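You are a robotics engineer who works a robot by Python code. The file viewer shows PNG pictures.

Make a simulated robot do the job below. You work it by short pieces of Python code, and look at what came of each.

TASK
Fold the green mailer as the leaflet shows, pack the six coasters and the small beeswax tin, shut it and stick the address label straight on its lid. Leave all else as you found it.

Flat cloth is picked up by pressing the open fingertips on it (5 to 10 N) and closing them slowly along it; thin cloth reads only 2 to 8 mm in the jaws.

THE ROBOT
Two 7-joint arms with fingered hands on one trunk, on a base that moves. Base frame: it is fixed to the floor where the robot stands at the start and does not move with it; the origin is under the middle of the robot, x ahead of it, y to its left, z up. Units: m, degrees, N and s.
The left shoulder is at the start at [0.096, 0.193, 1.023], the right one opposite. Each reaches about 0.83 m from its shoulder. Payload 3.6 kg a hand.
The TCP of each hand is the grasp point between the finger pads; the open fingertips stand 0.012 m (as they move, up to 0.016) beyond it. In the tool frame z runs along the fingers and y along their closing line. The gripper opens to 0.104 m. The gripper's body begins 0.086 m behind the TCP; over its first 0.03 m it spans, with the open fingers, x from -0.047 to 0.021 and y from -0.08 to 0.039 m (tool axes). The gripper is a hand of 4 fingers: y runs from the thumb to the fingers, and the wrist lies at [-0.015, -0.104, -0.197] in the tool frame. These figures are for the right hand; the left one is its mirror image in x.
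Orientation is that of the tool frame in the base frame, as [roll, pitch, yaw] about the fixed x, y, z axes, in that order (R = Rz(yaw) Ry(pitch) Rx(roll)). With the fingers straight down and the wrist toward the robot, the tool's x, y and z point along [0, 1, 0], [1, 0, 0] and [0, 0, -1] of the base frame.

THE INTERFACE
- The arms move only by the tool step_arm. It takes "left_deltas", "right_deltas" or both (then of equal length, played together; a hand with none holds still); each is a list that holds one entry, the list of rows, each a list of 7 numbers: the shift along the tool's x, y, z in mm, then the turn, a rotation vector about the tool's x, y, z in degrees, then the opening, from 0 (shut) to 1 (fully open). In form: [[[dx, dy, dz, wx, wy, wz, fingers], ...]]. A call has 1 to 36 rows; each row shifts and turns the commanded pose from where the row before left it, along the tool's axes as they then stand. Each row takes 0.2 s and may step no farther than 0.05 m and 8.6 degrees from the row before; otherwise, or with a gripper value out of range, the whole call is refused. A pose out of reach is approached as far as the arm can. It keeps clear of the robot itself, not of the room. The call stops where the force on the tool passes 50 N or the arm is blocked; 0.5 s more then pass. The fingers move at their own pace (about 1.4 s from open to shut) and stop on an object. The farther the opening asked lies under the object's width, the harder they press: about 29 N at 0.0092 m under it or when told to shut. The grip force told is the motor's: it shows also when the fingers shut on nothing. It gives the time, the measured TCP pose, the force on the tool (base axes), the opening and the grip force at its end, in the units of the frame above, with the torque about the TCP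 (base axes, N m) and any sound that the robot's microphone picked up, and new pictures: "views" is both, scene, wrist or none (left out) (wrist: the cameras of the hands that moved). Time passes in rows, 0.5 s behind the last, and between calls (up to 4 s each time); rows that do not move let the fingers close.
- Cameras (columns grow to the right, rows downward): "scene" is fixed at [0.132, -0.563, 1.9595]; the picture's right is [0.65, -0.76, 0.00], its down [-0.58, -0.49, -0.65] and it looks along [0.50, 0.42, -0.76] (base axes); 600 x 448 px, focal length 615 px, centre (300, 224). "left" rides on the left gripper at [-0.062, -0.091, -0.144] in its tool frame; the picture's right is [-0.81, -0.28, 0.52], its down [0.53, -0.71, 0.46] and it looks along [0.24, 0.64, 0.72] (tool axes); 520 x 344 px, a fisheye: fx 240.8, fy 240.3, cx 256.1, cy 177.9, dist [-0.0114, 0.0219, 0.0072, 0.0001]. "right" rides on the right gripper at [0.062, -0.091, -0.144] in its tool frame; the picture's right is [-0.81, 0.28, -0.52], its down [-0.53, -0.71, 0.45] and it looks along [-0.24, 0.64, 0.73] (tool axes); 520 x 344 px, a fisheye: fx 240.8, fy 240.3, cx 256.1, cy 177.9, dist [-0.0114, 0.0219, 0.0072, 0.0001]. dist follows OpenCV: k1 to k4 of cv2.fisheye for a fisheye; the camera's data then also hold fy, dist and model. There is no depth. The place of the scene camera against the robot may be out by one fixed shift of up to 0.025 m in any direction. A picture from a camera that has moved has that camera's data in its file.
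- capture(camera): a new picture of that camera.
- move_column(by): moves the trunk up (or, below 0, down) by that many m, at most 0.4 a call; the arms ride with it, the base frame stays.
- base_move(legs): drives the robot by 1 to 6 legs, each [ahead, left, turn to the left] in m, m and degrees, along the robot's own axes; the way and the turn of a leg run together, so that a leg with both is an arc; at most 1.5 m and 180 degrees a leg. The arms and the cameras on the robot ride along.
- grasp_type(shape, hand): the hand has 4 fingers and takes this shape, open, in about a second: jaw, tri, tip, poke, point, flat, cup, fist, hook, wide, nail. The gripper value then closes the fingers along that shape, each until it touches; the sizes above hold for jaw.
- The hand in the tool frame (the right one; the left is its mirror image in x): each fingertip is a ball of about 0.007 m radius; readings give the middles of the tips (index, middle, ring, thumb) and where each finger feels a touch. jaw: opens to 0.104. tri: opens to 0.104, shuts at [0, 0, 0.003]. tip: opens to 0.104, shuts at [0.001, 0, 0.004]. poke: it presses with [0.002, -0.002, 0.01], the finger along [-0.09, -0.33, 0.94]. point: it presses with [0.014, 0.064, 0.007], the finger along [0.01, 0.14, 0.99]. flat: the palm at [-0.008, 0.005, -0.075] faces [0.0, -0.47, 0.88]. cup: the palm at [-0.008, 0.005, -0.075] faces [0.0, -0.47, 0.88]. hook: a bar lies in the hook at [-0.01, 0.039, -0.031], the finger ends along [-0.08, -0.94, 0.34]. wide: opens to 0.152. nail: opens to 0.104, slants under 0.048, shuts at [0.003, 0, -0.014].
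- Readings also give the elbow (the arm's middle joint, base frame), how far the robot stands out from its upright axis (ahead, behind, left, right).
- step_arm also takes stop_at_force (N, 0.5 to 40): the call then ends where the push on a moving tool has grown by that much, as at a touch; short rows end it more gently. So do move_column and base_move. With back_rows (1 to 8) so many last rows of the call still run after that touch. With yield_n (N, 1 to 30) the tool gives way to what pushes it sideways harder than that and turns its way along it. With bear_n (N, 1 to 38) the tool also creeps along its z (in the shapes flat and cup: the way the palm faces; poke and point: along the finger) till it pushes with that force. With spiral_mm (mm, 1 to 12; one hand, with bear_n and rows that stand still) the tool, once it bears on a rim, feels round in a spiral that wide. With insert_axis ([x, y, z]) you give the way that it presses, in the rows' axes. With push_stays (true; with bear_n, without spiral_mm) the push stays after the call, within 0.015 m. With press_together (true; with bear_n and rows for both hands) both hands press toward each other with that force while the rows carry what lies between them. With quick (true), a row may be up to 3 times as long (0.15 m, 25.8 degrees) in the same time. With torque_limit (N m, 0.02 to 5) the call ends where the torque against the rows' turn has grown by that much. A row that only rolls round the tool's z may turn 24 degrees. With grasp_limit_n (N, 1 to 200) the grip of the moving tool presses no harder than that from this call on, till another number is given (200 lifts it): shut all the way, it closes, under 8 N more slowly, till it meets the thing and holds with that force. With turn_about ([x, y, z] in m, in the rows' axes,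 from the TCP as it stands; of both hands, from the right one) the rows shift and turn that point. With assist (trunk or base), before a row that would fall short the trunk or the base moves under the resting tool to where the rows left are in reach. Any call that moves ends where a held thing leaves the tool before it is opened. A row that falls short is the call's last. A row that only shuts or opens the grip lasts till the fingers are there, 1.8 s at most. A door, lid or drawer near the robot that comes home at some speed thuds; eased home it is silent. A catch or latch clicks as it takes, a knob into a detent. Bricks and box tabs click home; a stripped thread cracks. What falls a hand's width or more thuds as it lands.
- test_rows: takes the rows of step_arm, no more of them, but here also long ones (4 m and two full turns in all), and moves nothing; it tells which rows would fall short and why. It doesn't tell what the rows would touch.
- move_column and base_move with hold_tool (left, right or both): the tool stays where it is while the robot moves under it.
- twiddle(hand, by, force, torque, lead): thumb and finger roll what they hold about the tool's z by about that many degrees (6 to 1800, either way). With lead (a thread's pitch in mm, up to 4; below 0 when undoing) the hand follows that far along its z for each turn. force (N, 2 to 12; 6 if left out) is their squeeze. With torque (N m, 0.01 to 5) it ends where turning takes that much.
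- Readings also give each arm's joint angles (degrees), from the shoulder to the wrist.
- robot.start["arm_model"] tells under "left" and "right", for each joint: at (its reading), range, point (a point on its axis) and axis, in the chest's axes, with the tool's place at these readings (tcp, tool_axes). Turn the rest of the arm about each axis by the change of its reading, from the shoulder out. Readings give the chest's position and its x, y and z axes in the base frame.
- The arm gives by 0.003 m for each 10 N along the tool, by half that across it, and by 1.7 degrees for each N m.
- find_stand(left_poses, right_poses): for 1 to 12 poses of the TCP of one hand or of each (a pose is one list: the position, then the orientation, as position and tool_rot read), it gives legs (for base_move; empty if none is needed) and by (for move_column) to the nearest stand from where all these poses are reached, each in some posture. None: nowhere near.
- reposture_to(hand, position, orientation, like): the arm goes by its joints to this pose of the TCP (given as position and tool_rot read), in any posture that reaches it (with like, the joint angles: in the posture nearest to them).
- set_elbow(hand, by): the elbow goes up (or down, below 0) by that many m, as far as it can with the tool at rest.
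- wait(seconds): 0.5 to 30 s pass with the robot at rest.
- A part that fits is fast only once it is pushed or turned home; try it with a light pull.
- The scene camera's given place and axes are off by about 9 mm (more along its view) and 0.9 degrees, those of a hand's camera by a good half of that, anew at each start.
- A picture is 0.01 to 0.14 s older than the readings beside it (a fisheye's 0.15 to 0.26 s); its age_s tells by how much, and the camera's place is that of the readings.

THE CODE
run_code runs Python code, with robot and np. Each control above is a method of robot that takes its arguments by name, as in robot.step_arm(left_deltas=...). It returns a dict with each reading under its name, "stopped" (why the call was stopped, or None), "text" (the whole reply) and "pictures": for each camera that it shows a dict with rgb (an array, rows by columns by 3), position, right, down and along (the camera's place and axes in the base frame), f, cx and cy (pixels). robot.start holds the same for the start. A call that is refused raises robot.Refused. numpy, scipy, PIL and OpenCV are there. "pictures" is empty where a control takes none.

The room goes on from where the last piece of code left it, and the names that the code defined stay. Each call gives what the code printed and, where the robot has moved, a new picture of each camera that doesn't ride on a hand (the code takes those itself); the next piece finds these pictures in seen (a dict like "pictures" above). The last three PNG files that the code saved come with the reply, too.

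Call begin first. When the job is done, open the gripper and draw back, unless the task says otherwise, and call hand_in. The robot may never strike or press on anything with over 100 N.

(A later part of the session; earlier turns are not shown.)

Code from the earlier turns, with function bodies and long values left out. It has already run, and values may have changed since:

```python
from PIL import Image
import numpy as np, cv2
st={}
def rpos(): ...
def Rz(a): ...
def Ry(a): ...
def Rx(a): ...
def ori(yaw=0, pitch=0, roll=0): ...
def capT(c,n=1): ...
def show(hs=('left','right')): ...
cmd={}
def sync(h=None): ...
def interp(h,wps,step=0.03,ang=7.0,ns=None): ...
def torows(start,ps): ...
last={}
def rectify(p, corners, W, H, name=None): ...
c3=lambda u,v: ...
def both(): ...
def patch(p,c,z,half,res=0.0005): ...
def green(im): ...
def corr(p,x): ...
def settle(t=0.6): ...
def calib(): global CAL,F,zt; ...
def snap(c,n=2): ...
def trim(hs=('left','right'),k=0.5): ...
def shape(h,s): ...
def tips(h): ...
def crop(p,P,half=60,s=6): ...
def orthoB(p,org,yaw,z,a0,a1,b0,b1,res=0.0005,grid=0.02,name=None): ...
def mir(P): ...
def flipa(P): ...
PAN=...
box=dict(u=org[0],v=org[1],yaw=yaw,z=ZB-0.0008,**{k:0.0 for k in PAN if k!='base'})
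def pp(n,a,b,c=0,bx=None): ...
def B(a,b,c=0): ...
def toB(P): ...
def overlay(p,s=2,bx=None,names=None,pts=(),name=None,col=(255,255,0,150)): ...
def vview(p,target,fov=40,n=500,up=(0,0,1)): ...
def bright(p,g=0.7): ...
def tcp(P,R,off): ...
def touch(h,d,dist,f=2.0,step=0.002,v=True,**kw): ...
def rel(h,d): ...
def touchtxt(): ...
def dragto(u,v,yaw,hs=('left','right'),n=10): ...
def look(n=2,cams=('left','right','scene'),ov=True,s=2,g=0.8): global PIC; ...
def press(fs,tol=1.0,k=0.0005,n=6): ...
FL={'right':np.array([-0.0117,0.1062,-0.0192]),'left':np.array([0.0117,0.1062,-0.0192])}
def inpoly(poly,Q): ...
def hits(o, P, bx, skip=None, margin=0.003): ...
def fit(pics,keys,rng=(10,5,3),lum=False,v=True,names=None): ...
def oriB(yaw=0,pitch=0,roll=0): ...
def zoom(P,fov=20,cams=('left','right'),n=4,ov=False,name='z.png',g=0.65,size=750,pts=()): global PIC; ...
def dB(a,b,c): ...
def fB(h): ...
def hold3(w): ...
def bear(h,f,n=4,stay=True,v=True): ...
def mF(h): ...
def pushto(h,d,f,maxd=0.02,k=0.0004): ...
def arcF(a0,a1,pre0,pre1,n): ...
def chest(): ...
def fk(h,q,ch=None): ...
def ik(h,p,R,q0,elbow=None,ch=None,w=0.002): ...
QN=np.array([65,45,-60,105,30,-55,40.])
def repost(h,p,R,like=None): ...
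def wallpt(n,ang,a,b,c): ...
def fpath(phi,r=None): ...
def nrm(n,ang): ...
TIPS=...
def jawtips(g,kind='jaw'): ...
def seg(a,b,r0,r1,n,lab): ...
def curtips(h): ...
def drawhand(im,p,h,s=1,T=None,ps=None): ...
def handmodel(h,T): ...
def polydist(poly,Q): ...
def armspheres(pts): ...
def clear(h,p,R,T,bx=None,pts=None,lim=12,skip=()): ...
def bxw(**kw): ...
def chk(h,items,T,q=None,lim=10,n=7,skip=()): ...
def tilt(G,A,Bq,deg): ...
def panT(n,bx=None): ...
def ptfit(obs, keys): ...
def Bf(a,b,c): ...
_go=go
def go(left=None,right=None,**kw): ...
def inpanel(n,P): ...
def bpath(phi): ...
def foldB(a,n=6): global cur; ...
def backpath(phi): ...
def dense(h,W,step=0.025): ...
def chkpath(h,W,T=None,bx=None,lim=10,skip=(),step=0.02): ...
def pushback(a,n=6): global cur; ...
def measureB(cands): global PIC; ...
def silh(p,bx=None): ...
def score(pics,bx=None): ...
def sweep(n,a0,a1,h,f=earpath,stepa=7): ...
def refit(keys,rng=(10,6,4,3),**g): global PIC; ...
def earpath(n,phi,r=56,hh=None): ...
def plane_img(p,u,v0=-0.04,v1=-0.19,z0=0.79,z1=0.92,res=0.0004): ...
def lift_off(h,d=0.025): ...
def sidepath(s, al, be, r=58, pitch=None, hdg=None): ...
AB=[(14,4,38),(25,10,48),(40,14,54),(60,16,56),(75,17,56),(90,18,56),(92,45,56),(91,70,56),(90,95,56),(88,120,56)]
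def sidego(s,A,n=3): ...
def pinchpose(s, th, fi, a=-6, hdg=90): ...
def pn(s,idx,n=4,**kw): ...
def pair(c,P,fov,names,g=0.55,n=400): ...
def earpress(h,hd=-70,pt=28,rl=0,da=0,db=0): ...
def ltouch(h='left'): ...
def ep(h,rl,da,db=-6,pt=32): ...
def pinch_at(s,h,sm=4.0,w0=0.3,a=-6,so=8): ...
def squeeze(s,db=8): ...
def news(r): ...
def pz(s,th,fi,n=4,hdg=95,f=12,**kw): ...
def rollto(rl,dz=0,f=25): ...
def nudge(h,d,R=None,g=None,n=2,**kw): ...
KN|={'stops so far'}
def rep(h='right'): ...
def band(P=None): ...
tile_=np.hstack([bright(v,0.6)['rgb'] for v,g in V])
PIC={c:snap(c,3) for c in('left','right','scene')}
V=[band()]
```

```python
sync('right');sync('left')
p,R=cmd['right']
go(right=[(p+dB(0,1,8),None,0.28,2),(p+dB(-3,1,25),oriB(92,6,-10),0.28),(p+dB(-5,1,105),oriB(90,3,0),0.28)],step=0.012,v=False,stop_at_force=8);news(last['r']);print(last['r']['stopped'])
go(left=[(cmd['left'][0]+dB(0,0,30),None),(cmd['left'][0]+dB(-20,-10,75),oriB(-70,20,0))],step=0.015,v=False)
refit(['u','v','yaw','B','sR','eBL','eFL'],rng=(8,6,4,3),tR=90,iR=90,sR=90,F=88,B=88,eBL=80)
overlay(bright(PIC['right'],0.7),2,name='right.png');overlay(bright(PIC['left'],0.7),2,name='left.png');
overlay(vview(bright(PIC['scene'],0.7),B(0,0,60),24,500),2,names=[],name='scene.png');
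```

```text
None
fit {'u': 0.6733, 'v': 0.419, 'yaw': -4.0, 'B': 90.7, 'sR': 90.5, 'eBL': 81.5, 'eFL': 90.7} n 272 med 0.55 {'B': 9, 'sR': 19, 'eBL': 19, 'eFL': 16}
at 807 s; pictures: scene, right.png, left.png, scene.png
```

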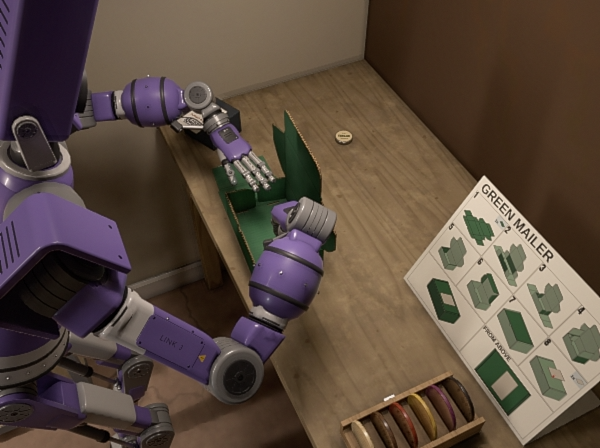

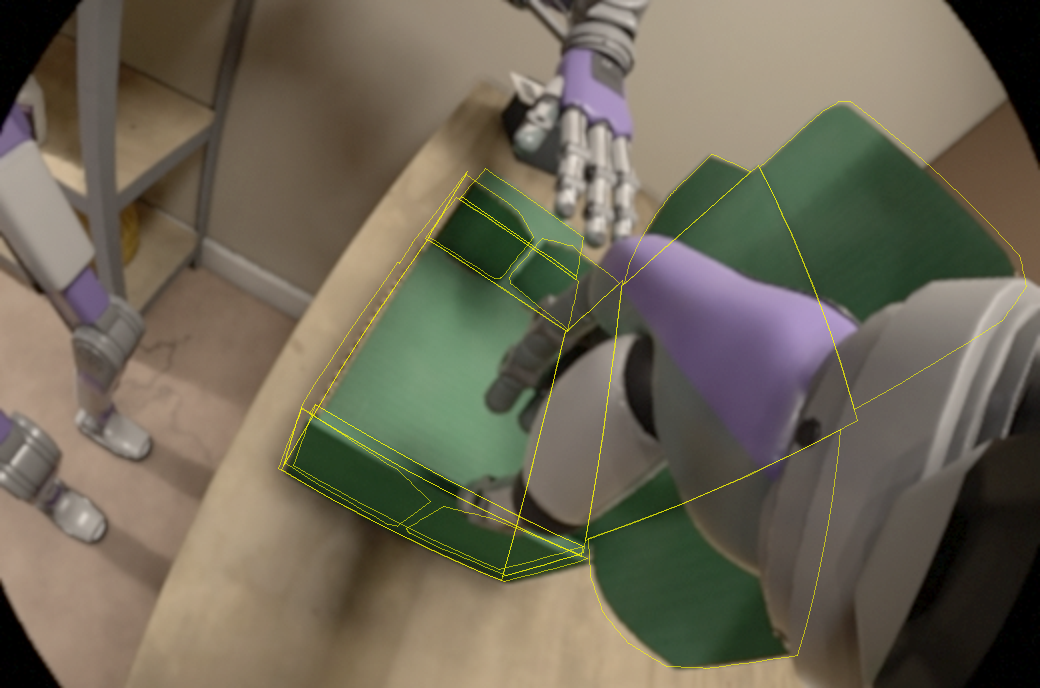

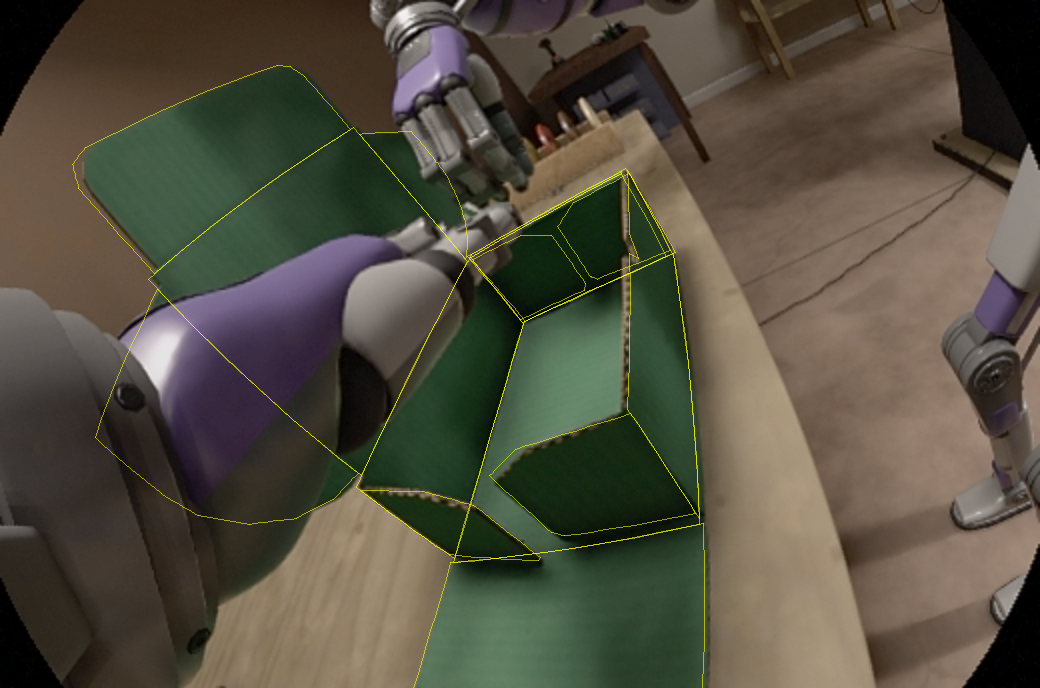

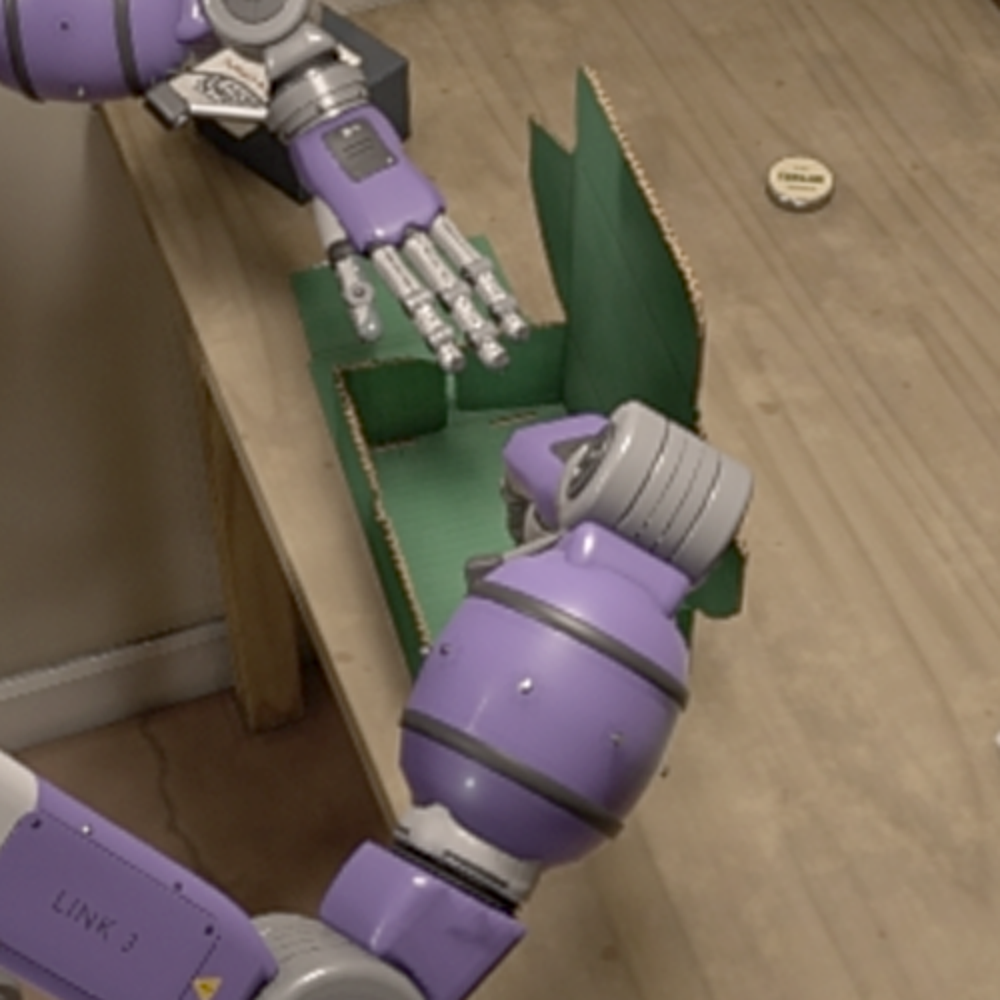

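```python
box.update(F=90,B=90,eBR=90,eFR=90)
print(rpos(),QN)
keep=dict(box)
box.update(u=0.672,v=0.285,yaw=0)
q=chk('right',[('drag',B(-6,-117,55),oriB(97,0),None)],jawtips(0.1),lim=0)
q=None
for x in [(14,4,38),(40,14,54),(90,18,56),(90,95,56)]:
    p,R,bx=sidepath(1,*x);q=chk('left',[(str(x),p,R,bx)],TIPS['flat'],q=q,lim=40,skip=list(PAN))
p,R,bx=sidepath(1,14,4,38);q=chk('left',[('out',p+dB(-40,50,0),R,bx)],TIPS['flat'],lim=40,skip=list(PAN))
box.update(keep)
```

```text
(array([0.1988, 0.3581]), array([ 2261.6016, -3227.3341,  2685.5904])) [ 65.  45. -60. 105.  30. -55.  40.]
drag ikerr 0 [ 55  37 -27  85  81 -91 -74] elb [ 0.42 -0.01  1.02] 
(14, 4, 38) ikerr 0 [ 12  45 -11  94 -75  41 100] elb [0.24 0.77 1.  ] table/indextip:18 table/middletip:18 table/ringtip:19 table/index:20 table/middle:20 table/ring:20 table/thenar:21
(40, 14, 54) ikerr 0 [ 18  55 -12 104 -78  47 115] elb [0.27 0.8  1.04] 
(90, 18, 56) ikerr 0 [ 40  47 -26 113 -98  62 139] elb [0.35 0.77 1.02] 
(90, 95, 56) ikerr 0 [  55   36  -39  105 -110   77  143] elb [0.41 0.72 1.01] 
out ikerr 0 [  2  44   3  93 -70  50  93] elb [0.2  0.77 1.01] table/indextip:18 table/middletip:18 table/ringtip:19 table/index:20 table/middle:20 table/ring:20 table/thumb:21
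at 807 s; pictures: none, as the robot has not moved
```

```python
go(left=[(cmd['left'][0]+dB(-20,30,20),None)],v=False)
Rg=oriB(96,0);pg=B(-6,-117,56)
go(right=[(pg+dB(0,0,50),Rg,0.3),(pg,Rg,0.3)],step=0.015,v=False)
go(right=[(None,None,0.0,4),(None,None,None,3)],v=False,grasp_limit_n=20);rep()
# target
keep=dict(box);box.update(u=0.672,v=0.285,yaw=0)
pt,Rt=B(-6,-117,57),oriB(96.5,0)
go(right=[(pt,Rt),(None,None,None,3)],step=0.008,ang=1,v=False,stop_at_force=12);rep()
refit(['u','v','yaw'],rng=(12,8,5,3))
overlay(bright(PIC['right'],0.7),2,name='right.png');overlay(bright(PIC['left'],0.7),2,name='left.png');
```

```text
F [-0.2 -0.  -0.1] other [ 0.5 -0.5  0.8] gf 20.4 sep [20.  19.9 17.6] thumb [  -4.3 -126.1   52.9] None
F [-0.1  0.1 -0.8] other [ 0.1 -0.  -0.3] gf 19.5 sep [18.6 17.7 14.1] thumb [  -4.9 -125.4   56.6] None
fit {'u': 0.6775, 'v': 0.2866, 'yaw': -2.6} n 312 med 0.45 {}
at 819 s; pictures: scene, right.png, left.png
```

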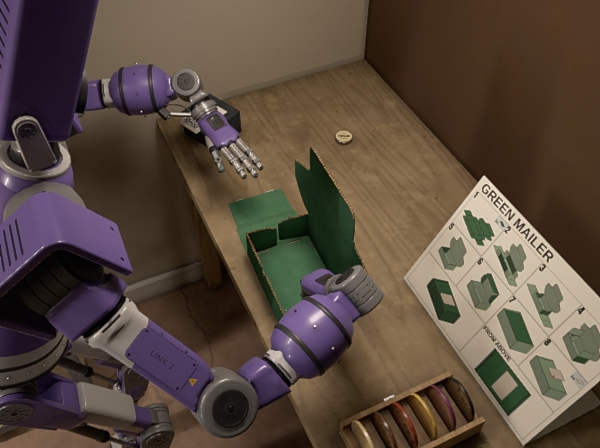

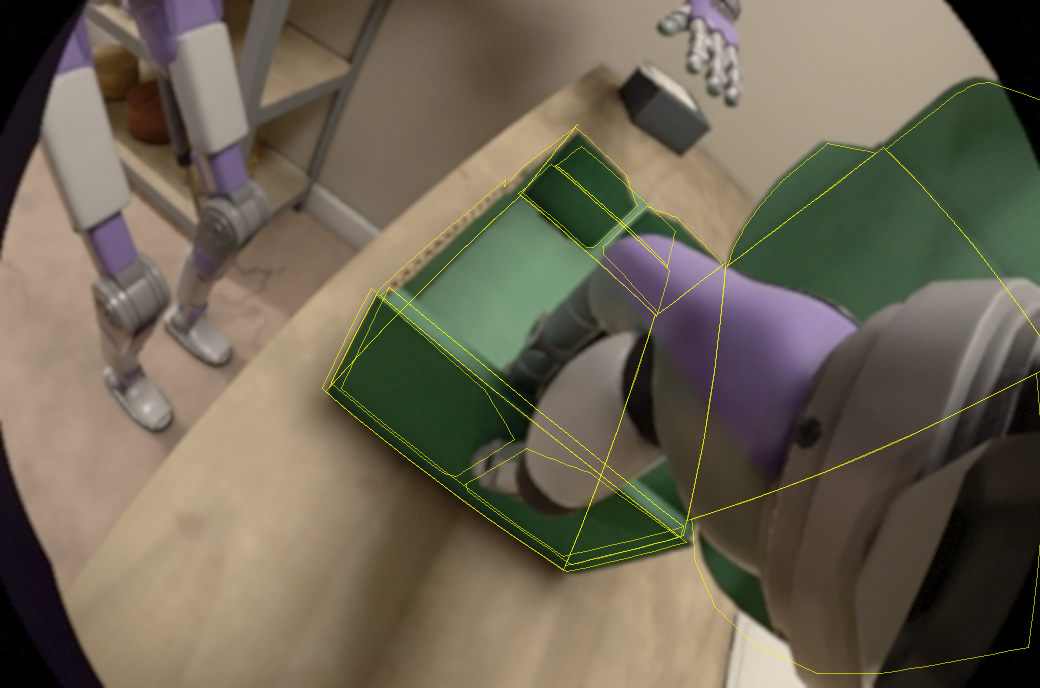

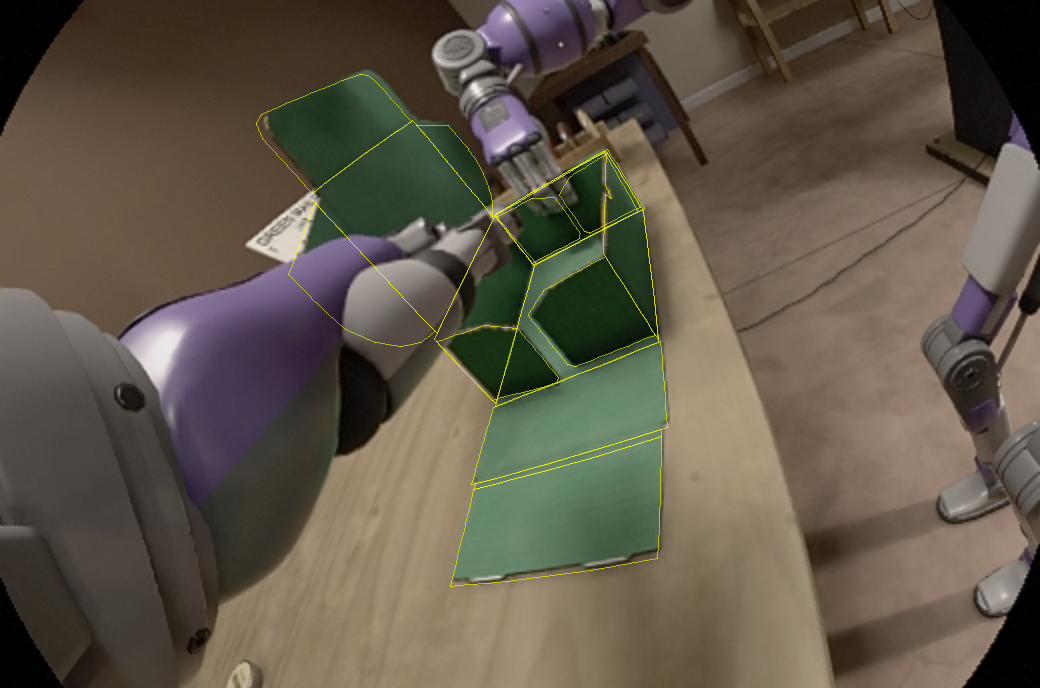

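```python
go(right=[(None,None,0.3,4),(cmd['right'][0]+dB(0,0,65),None,0.3)],step=0.015,v=False)
shape('right','tip')
refit(['u','v','yaw','eBL','eFL'],rng=(6,4,3))
# left: flat fingertips on the inner-panel part of the flap
Rl=oriB(-60,8);pl=tcp(B(0,235,9),Rl,FL['left'])
chk('left',[('hold',pl,Rl,None)],TIPS['flat'],lim=25)
Re=oriB(88,0,6);pe=pp('eBL',137,170,0)
chk('right',[('ear',pe,Re,None)],jawtips(0.3,'tip'),lim=15)
for e in (100,116):
    bx=bxw(eBL=e);chk('right',[(f'ear{e}',pp('eBL',137,170,0,bx),oriB(88+(e-85)*0.5,0,6),bx)],jawtips(0.0,'tip'),lim=15)
    print(toB(pp('eBL',137,170,0,bx)))
```

```text
fit {'u': 0.6771, 'v': 0.2858, 'yaw': -2.6, 'eBL': 82.6, 'eFL': 93.6} n 288 med 0.32 {'eBL': 19, 'eFL': 19}
hold ikerr 0 [ 31  52 -26  92 -89  51 117] elb [0.31 0.79 1.03] iL/middletip:1 table/middletip:2 iL/indextip:4 iL/middle:5 iL/ringtip:5 table/indextip:5 table/ringtip:6
ear ikerr 0 [ 68   8 -42  71  65 -81 -46] elb [0.49 0.15 1.02] tuck/wrist:-26 lid/wrist:-15 lid/cuff:-13 tuck/cuff:-13 lid/palm:-4 wL/palm:-3 eBL/ring:3
ear100 ikerr 0 [ 70   8 -42  67  69 -84 -55] elb [0.5  0.14 1.03] tuck/wrist:-40 lid/cuff:-24 tuck/cuff:-24 lid/wrist:-22 lid/palm:-11 wL/palm:-2 eBL/indextip:-1
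[ 24.2976 108.3835  61.    ]
ear116 ikerr 0 [ 73   8 -43  61  72 -88 -65] elb [0.51 0.15 1.04] tuck/wrist:-40 lid/cuff:-34 tuck/cuff:-34 lid/wrist:-22 lid/palm:-21 wL/palm:-4 eBL/indextip:-1
[28.8133 94.4855 61.    ]
at 824 s; pictures: scene
```

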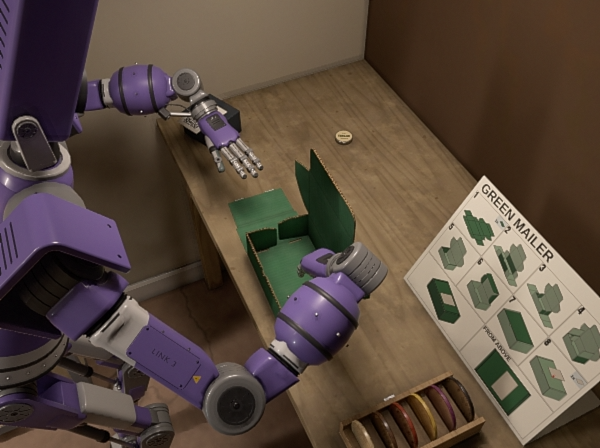

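```python
def earP(e):
    bx=bxw(eBL=e);return pp('eBL',137,172,0,bx),oriB(np.interp(e,[82,116],[84,100]),0,np.interp(e,[82,116],[-12,-20])),bx
q=None
for e in (82.6,100,116):
    p,R,bx=earP(e);q=chk('right',[(f'ear{e}',p,R,bx)],jawtips(0.1,'tip'),q=q,lim=18)
```

```text
ear82.6 ikerr 0 [ 58  11 -41  91  46 -74 -41] elb [0.45 0.13 0.98] eBL/indextip:4 eBL/thumbtip:4 eBL/thumb:6 eBL/index:8 eBL/middle:8 eBL/ring:10 eFL/thumb:13
ear100 ikerr 0 [ 57  15 -41  93  51 -73 -52] elb [0.45 0.11 0.98] eBL/indextip:4 eBL/thumbtip:4 eBL/thumb:6 eBL/middle:8 eBL/index:9 eBL/ring:11 eFL/index:17
ear116 ikerr 0 [ 57  17 -41  92  57 -72 -62] elb [0.45 0.09 0.99] eBL/indextip:3 eBL/thumbtip:4 eBL/thumb:5 eBL/index:8 eBL/middle:8 eBL/ring:12 eFL/index:13
at 824 s; pictures: none, as the robot has not moved
```

```python
p,R,bx=earP(82.6)
go(left=[(pl+dB(0,0,70),Rl),(pl+dB(0,0,12),Rl)],right=[(B(-10,40,135),R,0.25),(p+dB(-9,0,48),R,0.25)],step=0.025,v=False)
go(left=[(pl+dB(0,0,-12),None)],step=0.003,v=False,stop_at_force=5);print(last['r']['stopped'],fB('left'))
go(right=[(p,R,0.25)],step=0.012,v=False)
bear('left',10)
go(right=[(None,None,0.0,4),(None,None,None,2)],v=False,grasp_limit_n=6);rep()
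go(right=[earP(e)[:2] for e in (90,98,106,114)]+[(None,None,None,3)],step=0.004,v=False);rep()
go(right=[earP(e)[:2] for e in (106,98,91)]+[(None,None,None,3)],step=0.004,v=False);rep()
go(right=[(None,None,0.3,3),(None,None,None,3)],v=False)
refit(['u','v','yaw','eBL','eFL'],rng=(8,6,4,3),eBL=90)
overlay(bright(PIC['right'],0.7),2,name='right.png');overlay(bright(PIC['left'],0.7),2,name='left.png');
```

```text
stopped in row 8 (left hand): the force on the tool changed by as much as was asked; the commanded pose now lies on the row's line, as far along as the tool got [-0.5  0.5  4. ]
bear left [ 0.4 -1.4  7.5] None [-60.4 318.1 -32.1]
F [ 0.2 -0.1  0.4] other [ 1.6 -3.4  9.7] gf 6.3 sep [12.3  3.3  1.5] thumb [ 22.6 121.2  59.6] None
F [-1.3  0.3  1.5] other [ 1.8 -2.9 10. ] gf 5.4 sep [12.4  5.1  2.1] thumb [28.3 91.8 60.1] None
F [0.6 0.4 1.6] other [ 0.8 -2.   9.4] gf 5.8 sep [13.3  5.9  2.9] thumb [ 20.  111.8  61.1] None
fit {'u': 0.6756, 'v': 0.2844, 'yaw': -2.7, 'eBL': 90.3, 'eFL': 92.3} n 267 med 0.49 {'eBL': 14, 'eFL': 6}
at 846 s; pictures: scene, right.png, left.png
```

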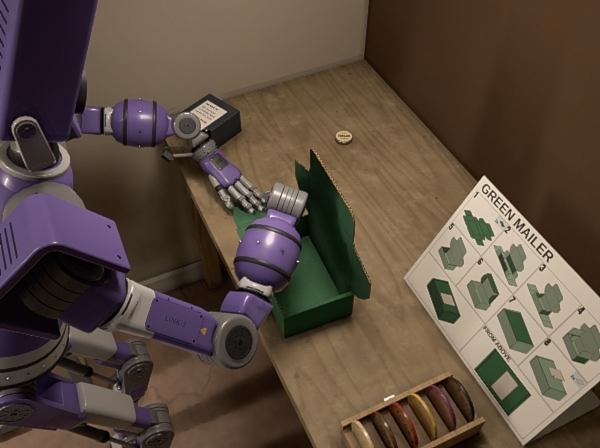

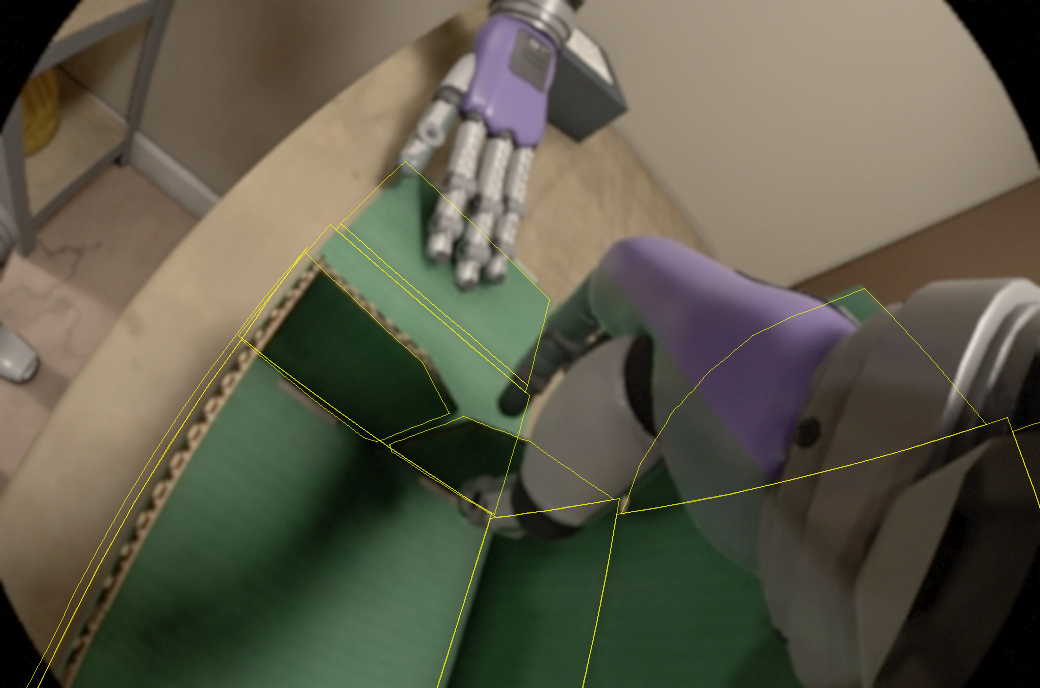

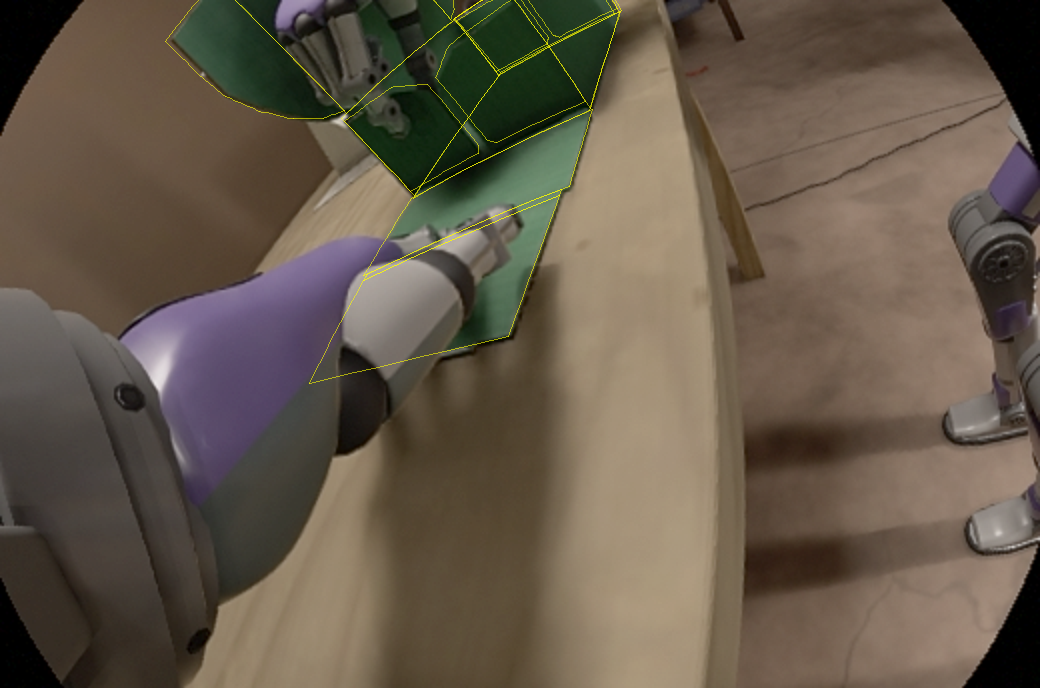

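```python
lift_off('left',0.03)
pu,Ru,bx=sidepath(1,14,4,38)
print(toB(pu+Ru@FL['left']),FL)
hdv=Ru[:,1].copy();hdv[2]=0;hdv/=np.linalg.norm(hdv)
po=pu-hdv*0.085
chk('left',[('out',po,Ru,None)],TIPS['flat'],lim=25)
go(left=[(po+dB(0,0,30),Ru),(po,Ru)],step=0.015,v=False)
p,R,bx=earP(91)
go(right=[(p,R,0.0,4),(None,None,None,3)],v=False,grasp_limit_n=10);rep()
G0=(cmd['right'][0].copy(),cmd['right'][1].copy());E1,E2=B(-76,-122,-1),B(76,-122,-1)
x=tilt(G0,E1,E2,9);print(toB(x[0]))
go(right=[tilt(G0,E1,E2,d) for d in (3,6,9)]+[(None,None,None,3)],step=0.006,v=False);rep()
box0=dict(box)
look(ov=False)
```

```text
[  0.     244.2725  24.5367] {'right': array([-0.0117,  0.1062, -0.0192]), 'left': array([ 0.0117,  0.1062, -0.0192])}
out ikerr 0 [  7  45   2  86 -68  56  89] elb [0.22 0.78 1.01] table/indextip:18 table/middletip:18 table/ringtip:19 table/index:20 table/middle:20 table/ring:20 table/thumb:21
F [-0.3  0.1  0. ] other [-0.7 -0.1  0.7] gf 9.8 sep [12.7  3.2  1. ] thumb [ 19.9 114.1  62.6] None
[ 21.5083 103.913   97.5539]
F [-0.   0.2 -0.3] other [-0.1  0.7 -0.4] gf 10.3 sep [12.7  3.2  1. ] thumb [ 19.9 100.3  98.5] None
at 856 s; pictures: scene, left.png, right.png, scene.png
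```

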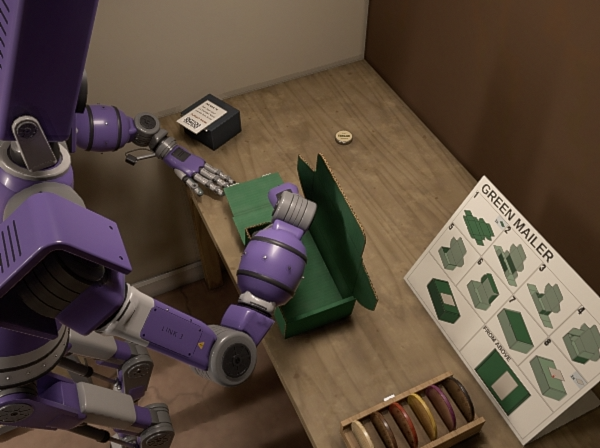

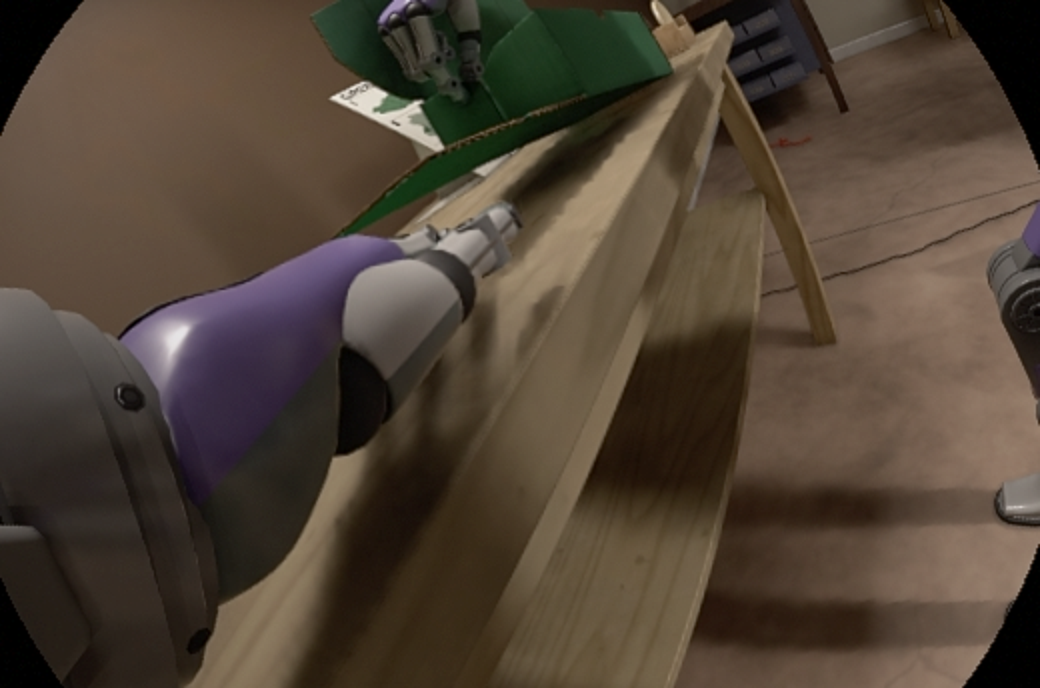

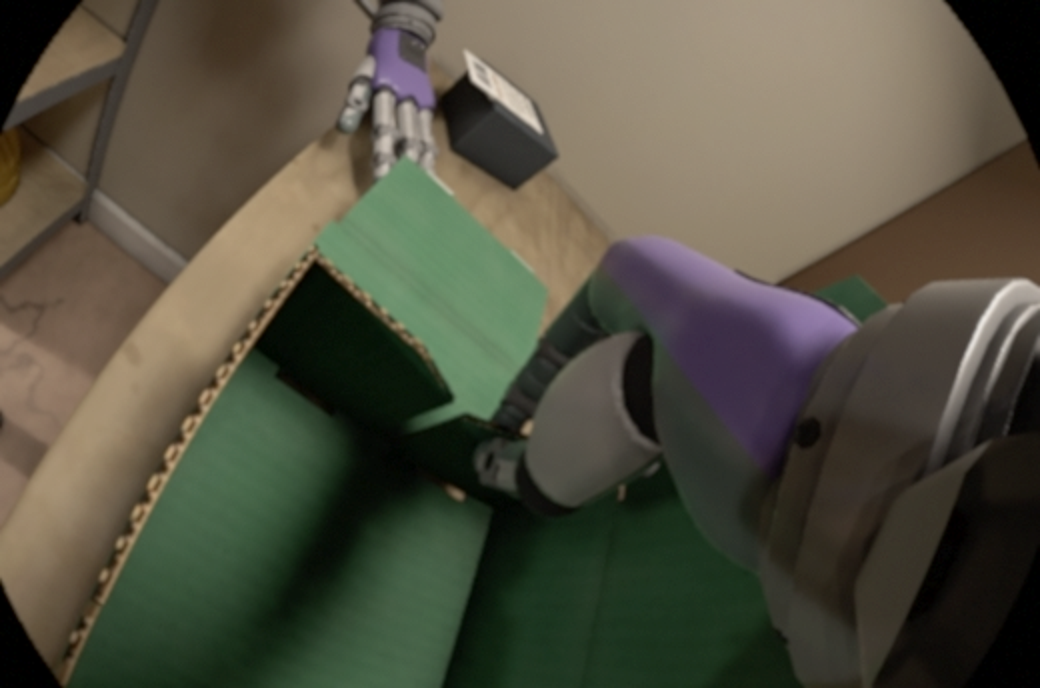

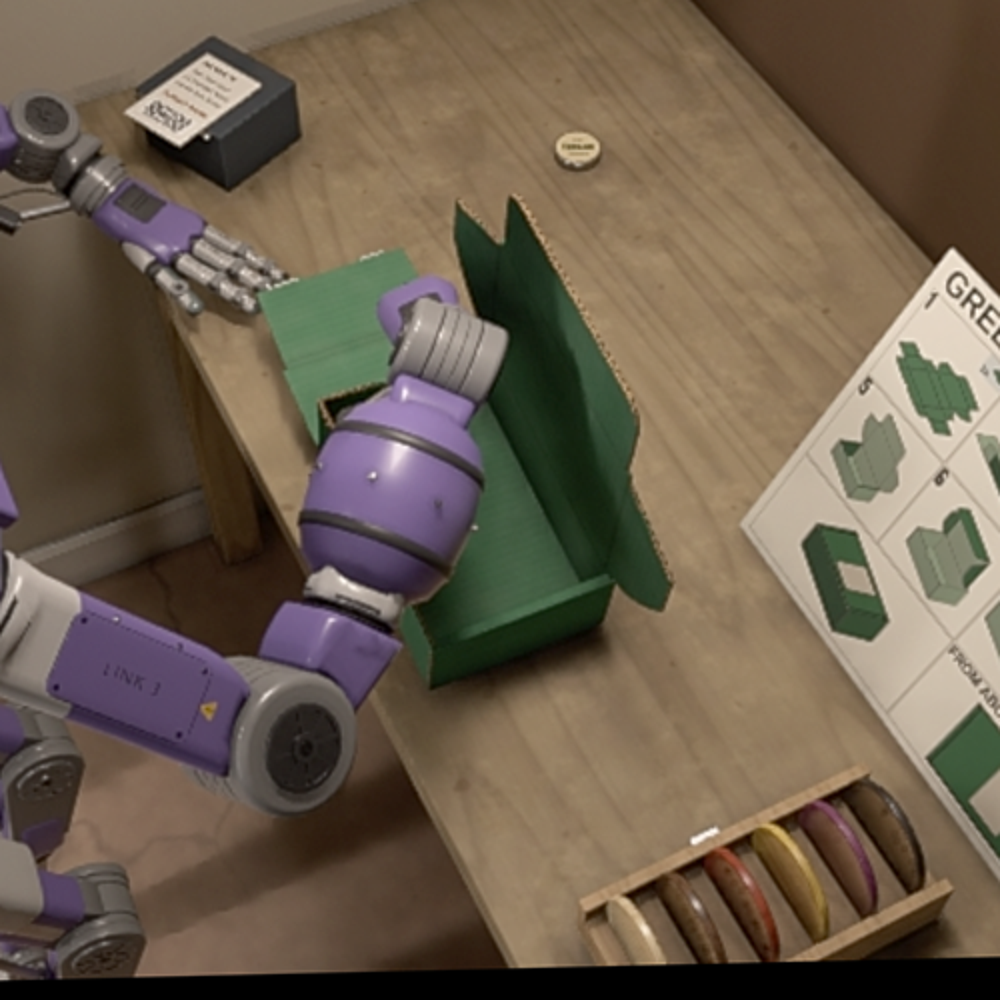

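```python
go(left=[(pu,Ru),(None,None,None,2)],step=0.012,v=False,stop_at_force=5);print(last['r']['stopped'],fB('left'))
go(right=[tilt(G0,E1,E2,d) for d in (6,3,0)]+[(None,None,None,3)],step=0.006,v=False,grasp_limit_n=25);rep()
for i in range(3):
    nudge('right',(0,0,-1.5));rep()
    if mF('right')[2]>6: break
sidego(1,AB[:3])
box.update(sL=42,tL=6,iL=6)
refit(['u','v','yaw','sL','iL'],rng=(8,6,4,3))
overlay(bright(PIC['right'],0.7),2,name='right.png');overlay(vview(bright(PIC['scene'],0.7),B(0,100,60),24,500),2,name='scene.png');
```

```text
None [ 0.6 -0.1  0.1]
F [-0.3 -0.3  0.8] other [ 0.7 -0.7 -1.2] gf 25.1 sep [11.1  2.6  0.6] thumb [ 21.  113.1  60.2] None
F [-0.2 -0.3  0.6] other [-0.4  0.3 -1.5] gf 25.0 sep [11.1  2.6  0.6] thumb [ 19.1 113.2  60.1] None
F [0.5 0.2 2.3] other [-0.1  1.  -0.7] gf 25.2 sep [11.1  2.6  0.6] thumb [ 19.1 113.3  59.9] None
F [0.1 0.  4.3] other [ 0.3 -0.2 -0.7] gf 25.6 sep [11.1  2.6  0.6] thumb [ 19.1 113.5  59.7] None
(40, 14, 54) [ 0.2  0.4 -1.2] ['left_touch: [-, [0.0069, 0.1156, -0.0189], -, -]', 'right_touch: [[0.002, 0.002, 0.002], -, -, [0.0007, -0.0012, 0.0013]]']
fit {'u': 0.6738, 'v': 0.2846, 'yaw': -2.1, 'sL': 33.7, 'iL': 12.9} n 323 med 0.41 {'sL': 11, 'iL': 25}
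at 869 s; pictures: scene, right.png, scene.png
```

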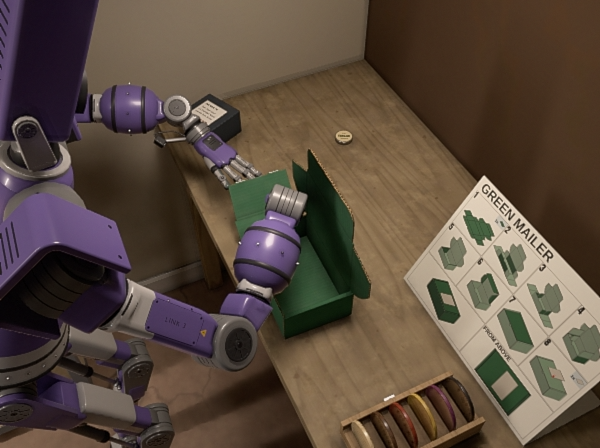

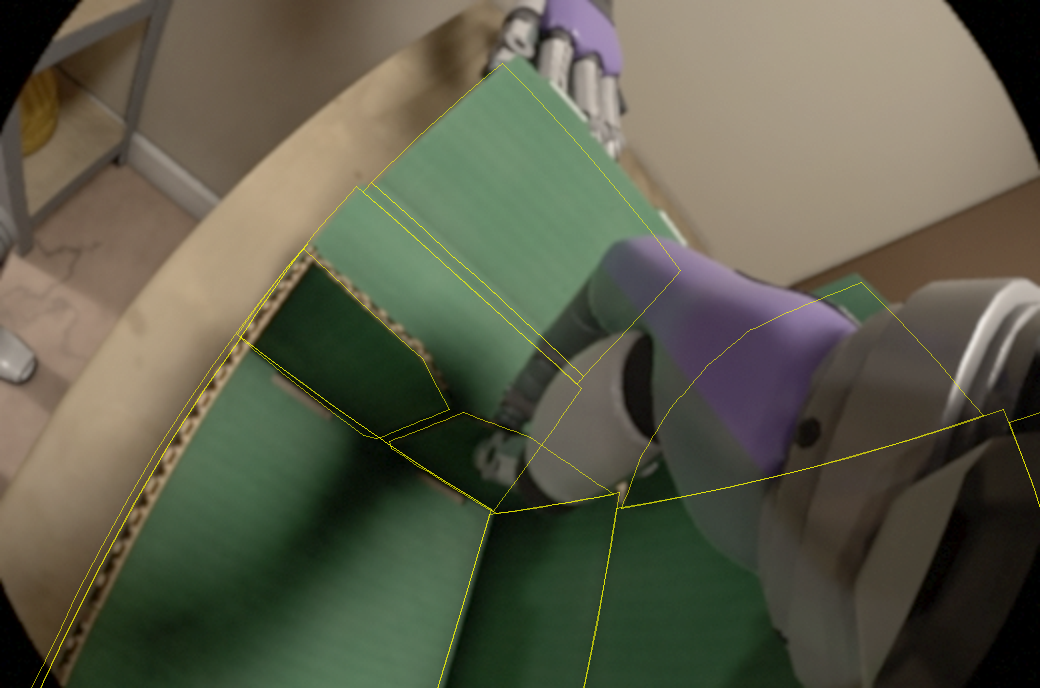

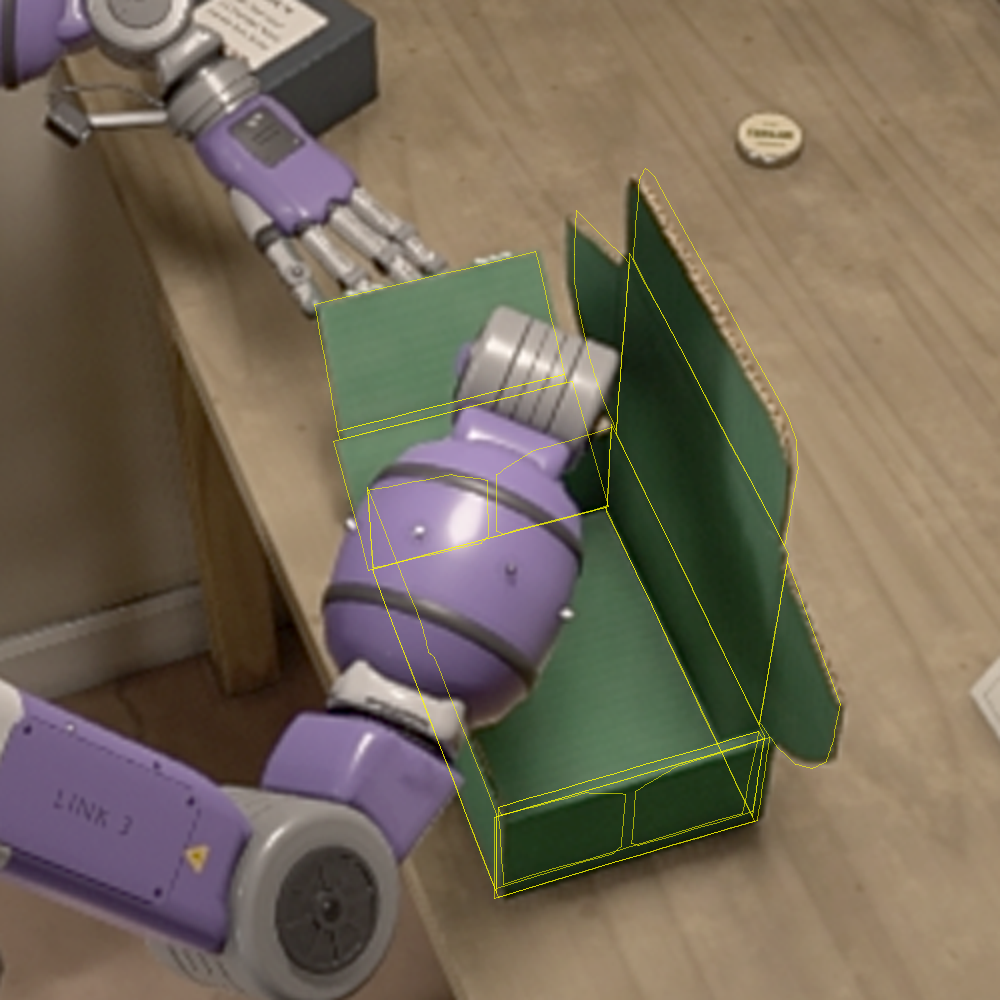

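```python
nudge('right',(0,0,-1));rep()
sidego(1,[AB[2],(58,18,56)]);rep()
sidego(1,[(58,18,56),(40,14,54),(22,10,50)]);rep()
nudge('right',(0,0,5));rep()
go(right=[(None,None,0.25,3),(None,None,None,2)],v=False)
refit(['u','v','yaw','sL','iL'],rng=(8,6,4,3),sL=25,tL=4,iL=6)
go(right=[(cmd['right'][0]+dB(-9,0,50),None),(B(-10,-20,125),oriB(70,0,0))],step=0.02,v=False)
shape('right','jaw')
Rh=oriB(70,0,0)
for P in (B(-5,-35,12),):
    chk('right',[('hold',P,Rh,bxw(sL=90,tL=45,iL=45))],jawtips(0.15),lim=25)
overlay(bright(PIC['right'],0.7),2,name='right.png');
```

```text
F [ 0.4 -0.1  8. ] other [ 0.5  1.  -1.2] gf 24.9 sep [11.1  2.6  0.6] thumb [ 21.9 113.9  59.3] None
(58, 18, 56) [ 0.   1.  -0.8] ['left_touch: [-, [0.0071, 0.1145, -0.0173], -, -]', 'right_touch: [[0.0021, 0.0027, 0.002], -, -, [0.0006, 0.0002, 0.0003]]']
F [ 0.3 -0.2  7.8] other [ 0.7  1.6 -0.5] gf 24.3 sep [11.1  2.6  0.6] thumb [ 21.9 113.9  59.3] None
(22, 10, 50) [ 0.3  0.2 -0.6] ['right_touch: [[0.0021, 0.0029, 0.0015], -, -, [0.0011, 0.0002, 0.0003]]']
F [ 0.9 -0.4  7.6] other [0.3 0.  0.6] gf 25.6 sep [11.1  2.6  0.6] thumb [ 22.  113.8  59.2] None
F [-0.1  0.2 -0.7] other [-0.5 -0.1  0.2] gf 24.7 sep [11.1  2.6  0.6] thumb [ 22.7 113.3  60.8] None
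fit {'u': 0.6727, 'v': 0.2835, 'yaw': -1.9, 'sL': 25.3, 'iL': 11.6} n 328 med 0.75 {'sL': 5, 'iL': 23}
hold ikerr 0 [ 45  31 -30  97  61 -71 -40] elb [0.38 0.02 0.98] base/indextip:0 base/middletip:0 base/thumbtip:1 table/middletip:1 table/indextip:2 table/thumbtip:2 base/ringtip:4
at 881 s; pictures: scene, right.png
```

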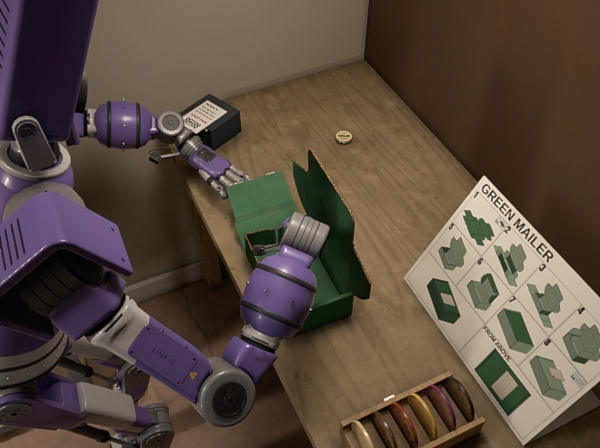

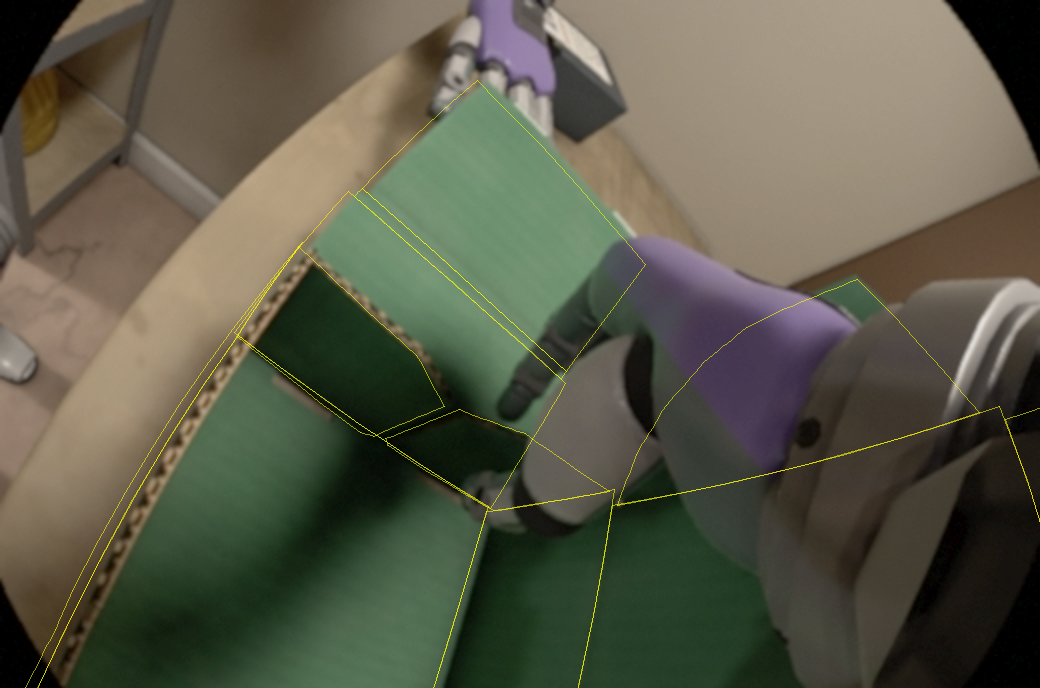

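```python
go(right=[(B(-5,-35,110),Rh,0.15,5),(B(-5,-35,20),Rh,0.15)],step=0.02,v=False,grasp_limit_n=200)
go(right=[(B(-5,-35,4),Rh)],step=0.003,v=False,stop_at_force=4);print(last['r']['stopped'])
bear('right',16)
sidego(1,[(22,10,50)]+AB[2:5])
refit(['u','v','yaw','sL','iL'],rng=(8,6,4,3),sL=75,tL=8,iL=8)
sidego(1,AB[4:7])
refit(['u','v','yaw','sL','iL'],rng=(8,6,4,3),sL=91,tL=22,iL=22)
overlay(bright(PIC['right'],0.6),2,name='right.png');overlay(bright(PIC['left'],0.7),2,name='left.png');
```

```text
stopped in row 5 (right hand): the force on the tool changed by as much as was asked; the commanded pose now lies on the row's line, as far along as the tool got
bear right [-0.2  1.1 15.7] None [ -4.4 -32.3  13.1]
(75, 17, 56) [-0.4  9.  -2.6] ['left_touch: [[-0.0174, 0.1035, -0.0251], [0.0059, 0.1132, -0.0195], -, -]', 'right_touch: [[0.0089, 0.0096, 0.0105], [-0.0058, 0.0097, 0.0097], -, -]']
fit {'u': 0.6761, 'v': 0.2675, 'yaw': -2.8, 'sL': 78.7, 'iL': -36.8} n 226 med 0.46 {'sL': 7, 'iL': 14}
(92, 45, 56) [-0.1  1.1  1.4] ['left_touch: [-, [0.0063, 0.1144, -0.0172], -, -]', 'right_touch: [[0.0095, 0.0135, 0.0123], -, -, [0.0043, -0.0172, 0.011]]']
fit {'u': 0.6804, 'v': 0.2458, 'yaw': -3.3, 'sL': 85.6, 'iL': 43.4} n 250 med 0.45 {'sL': 24, 'iL': 22}
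at 893 s; pictures: scene, right.png, left.png
```

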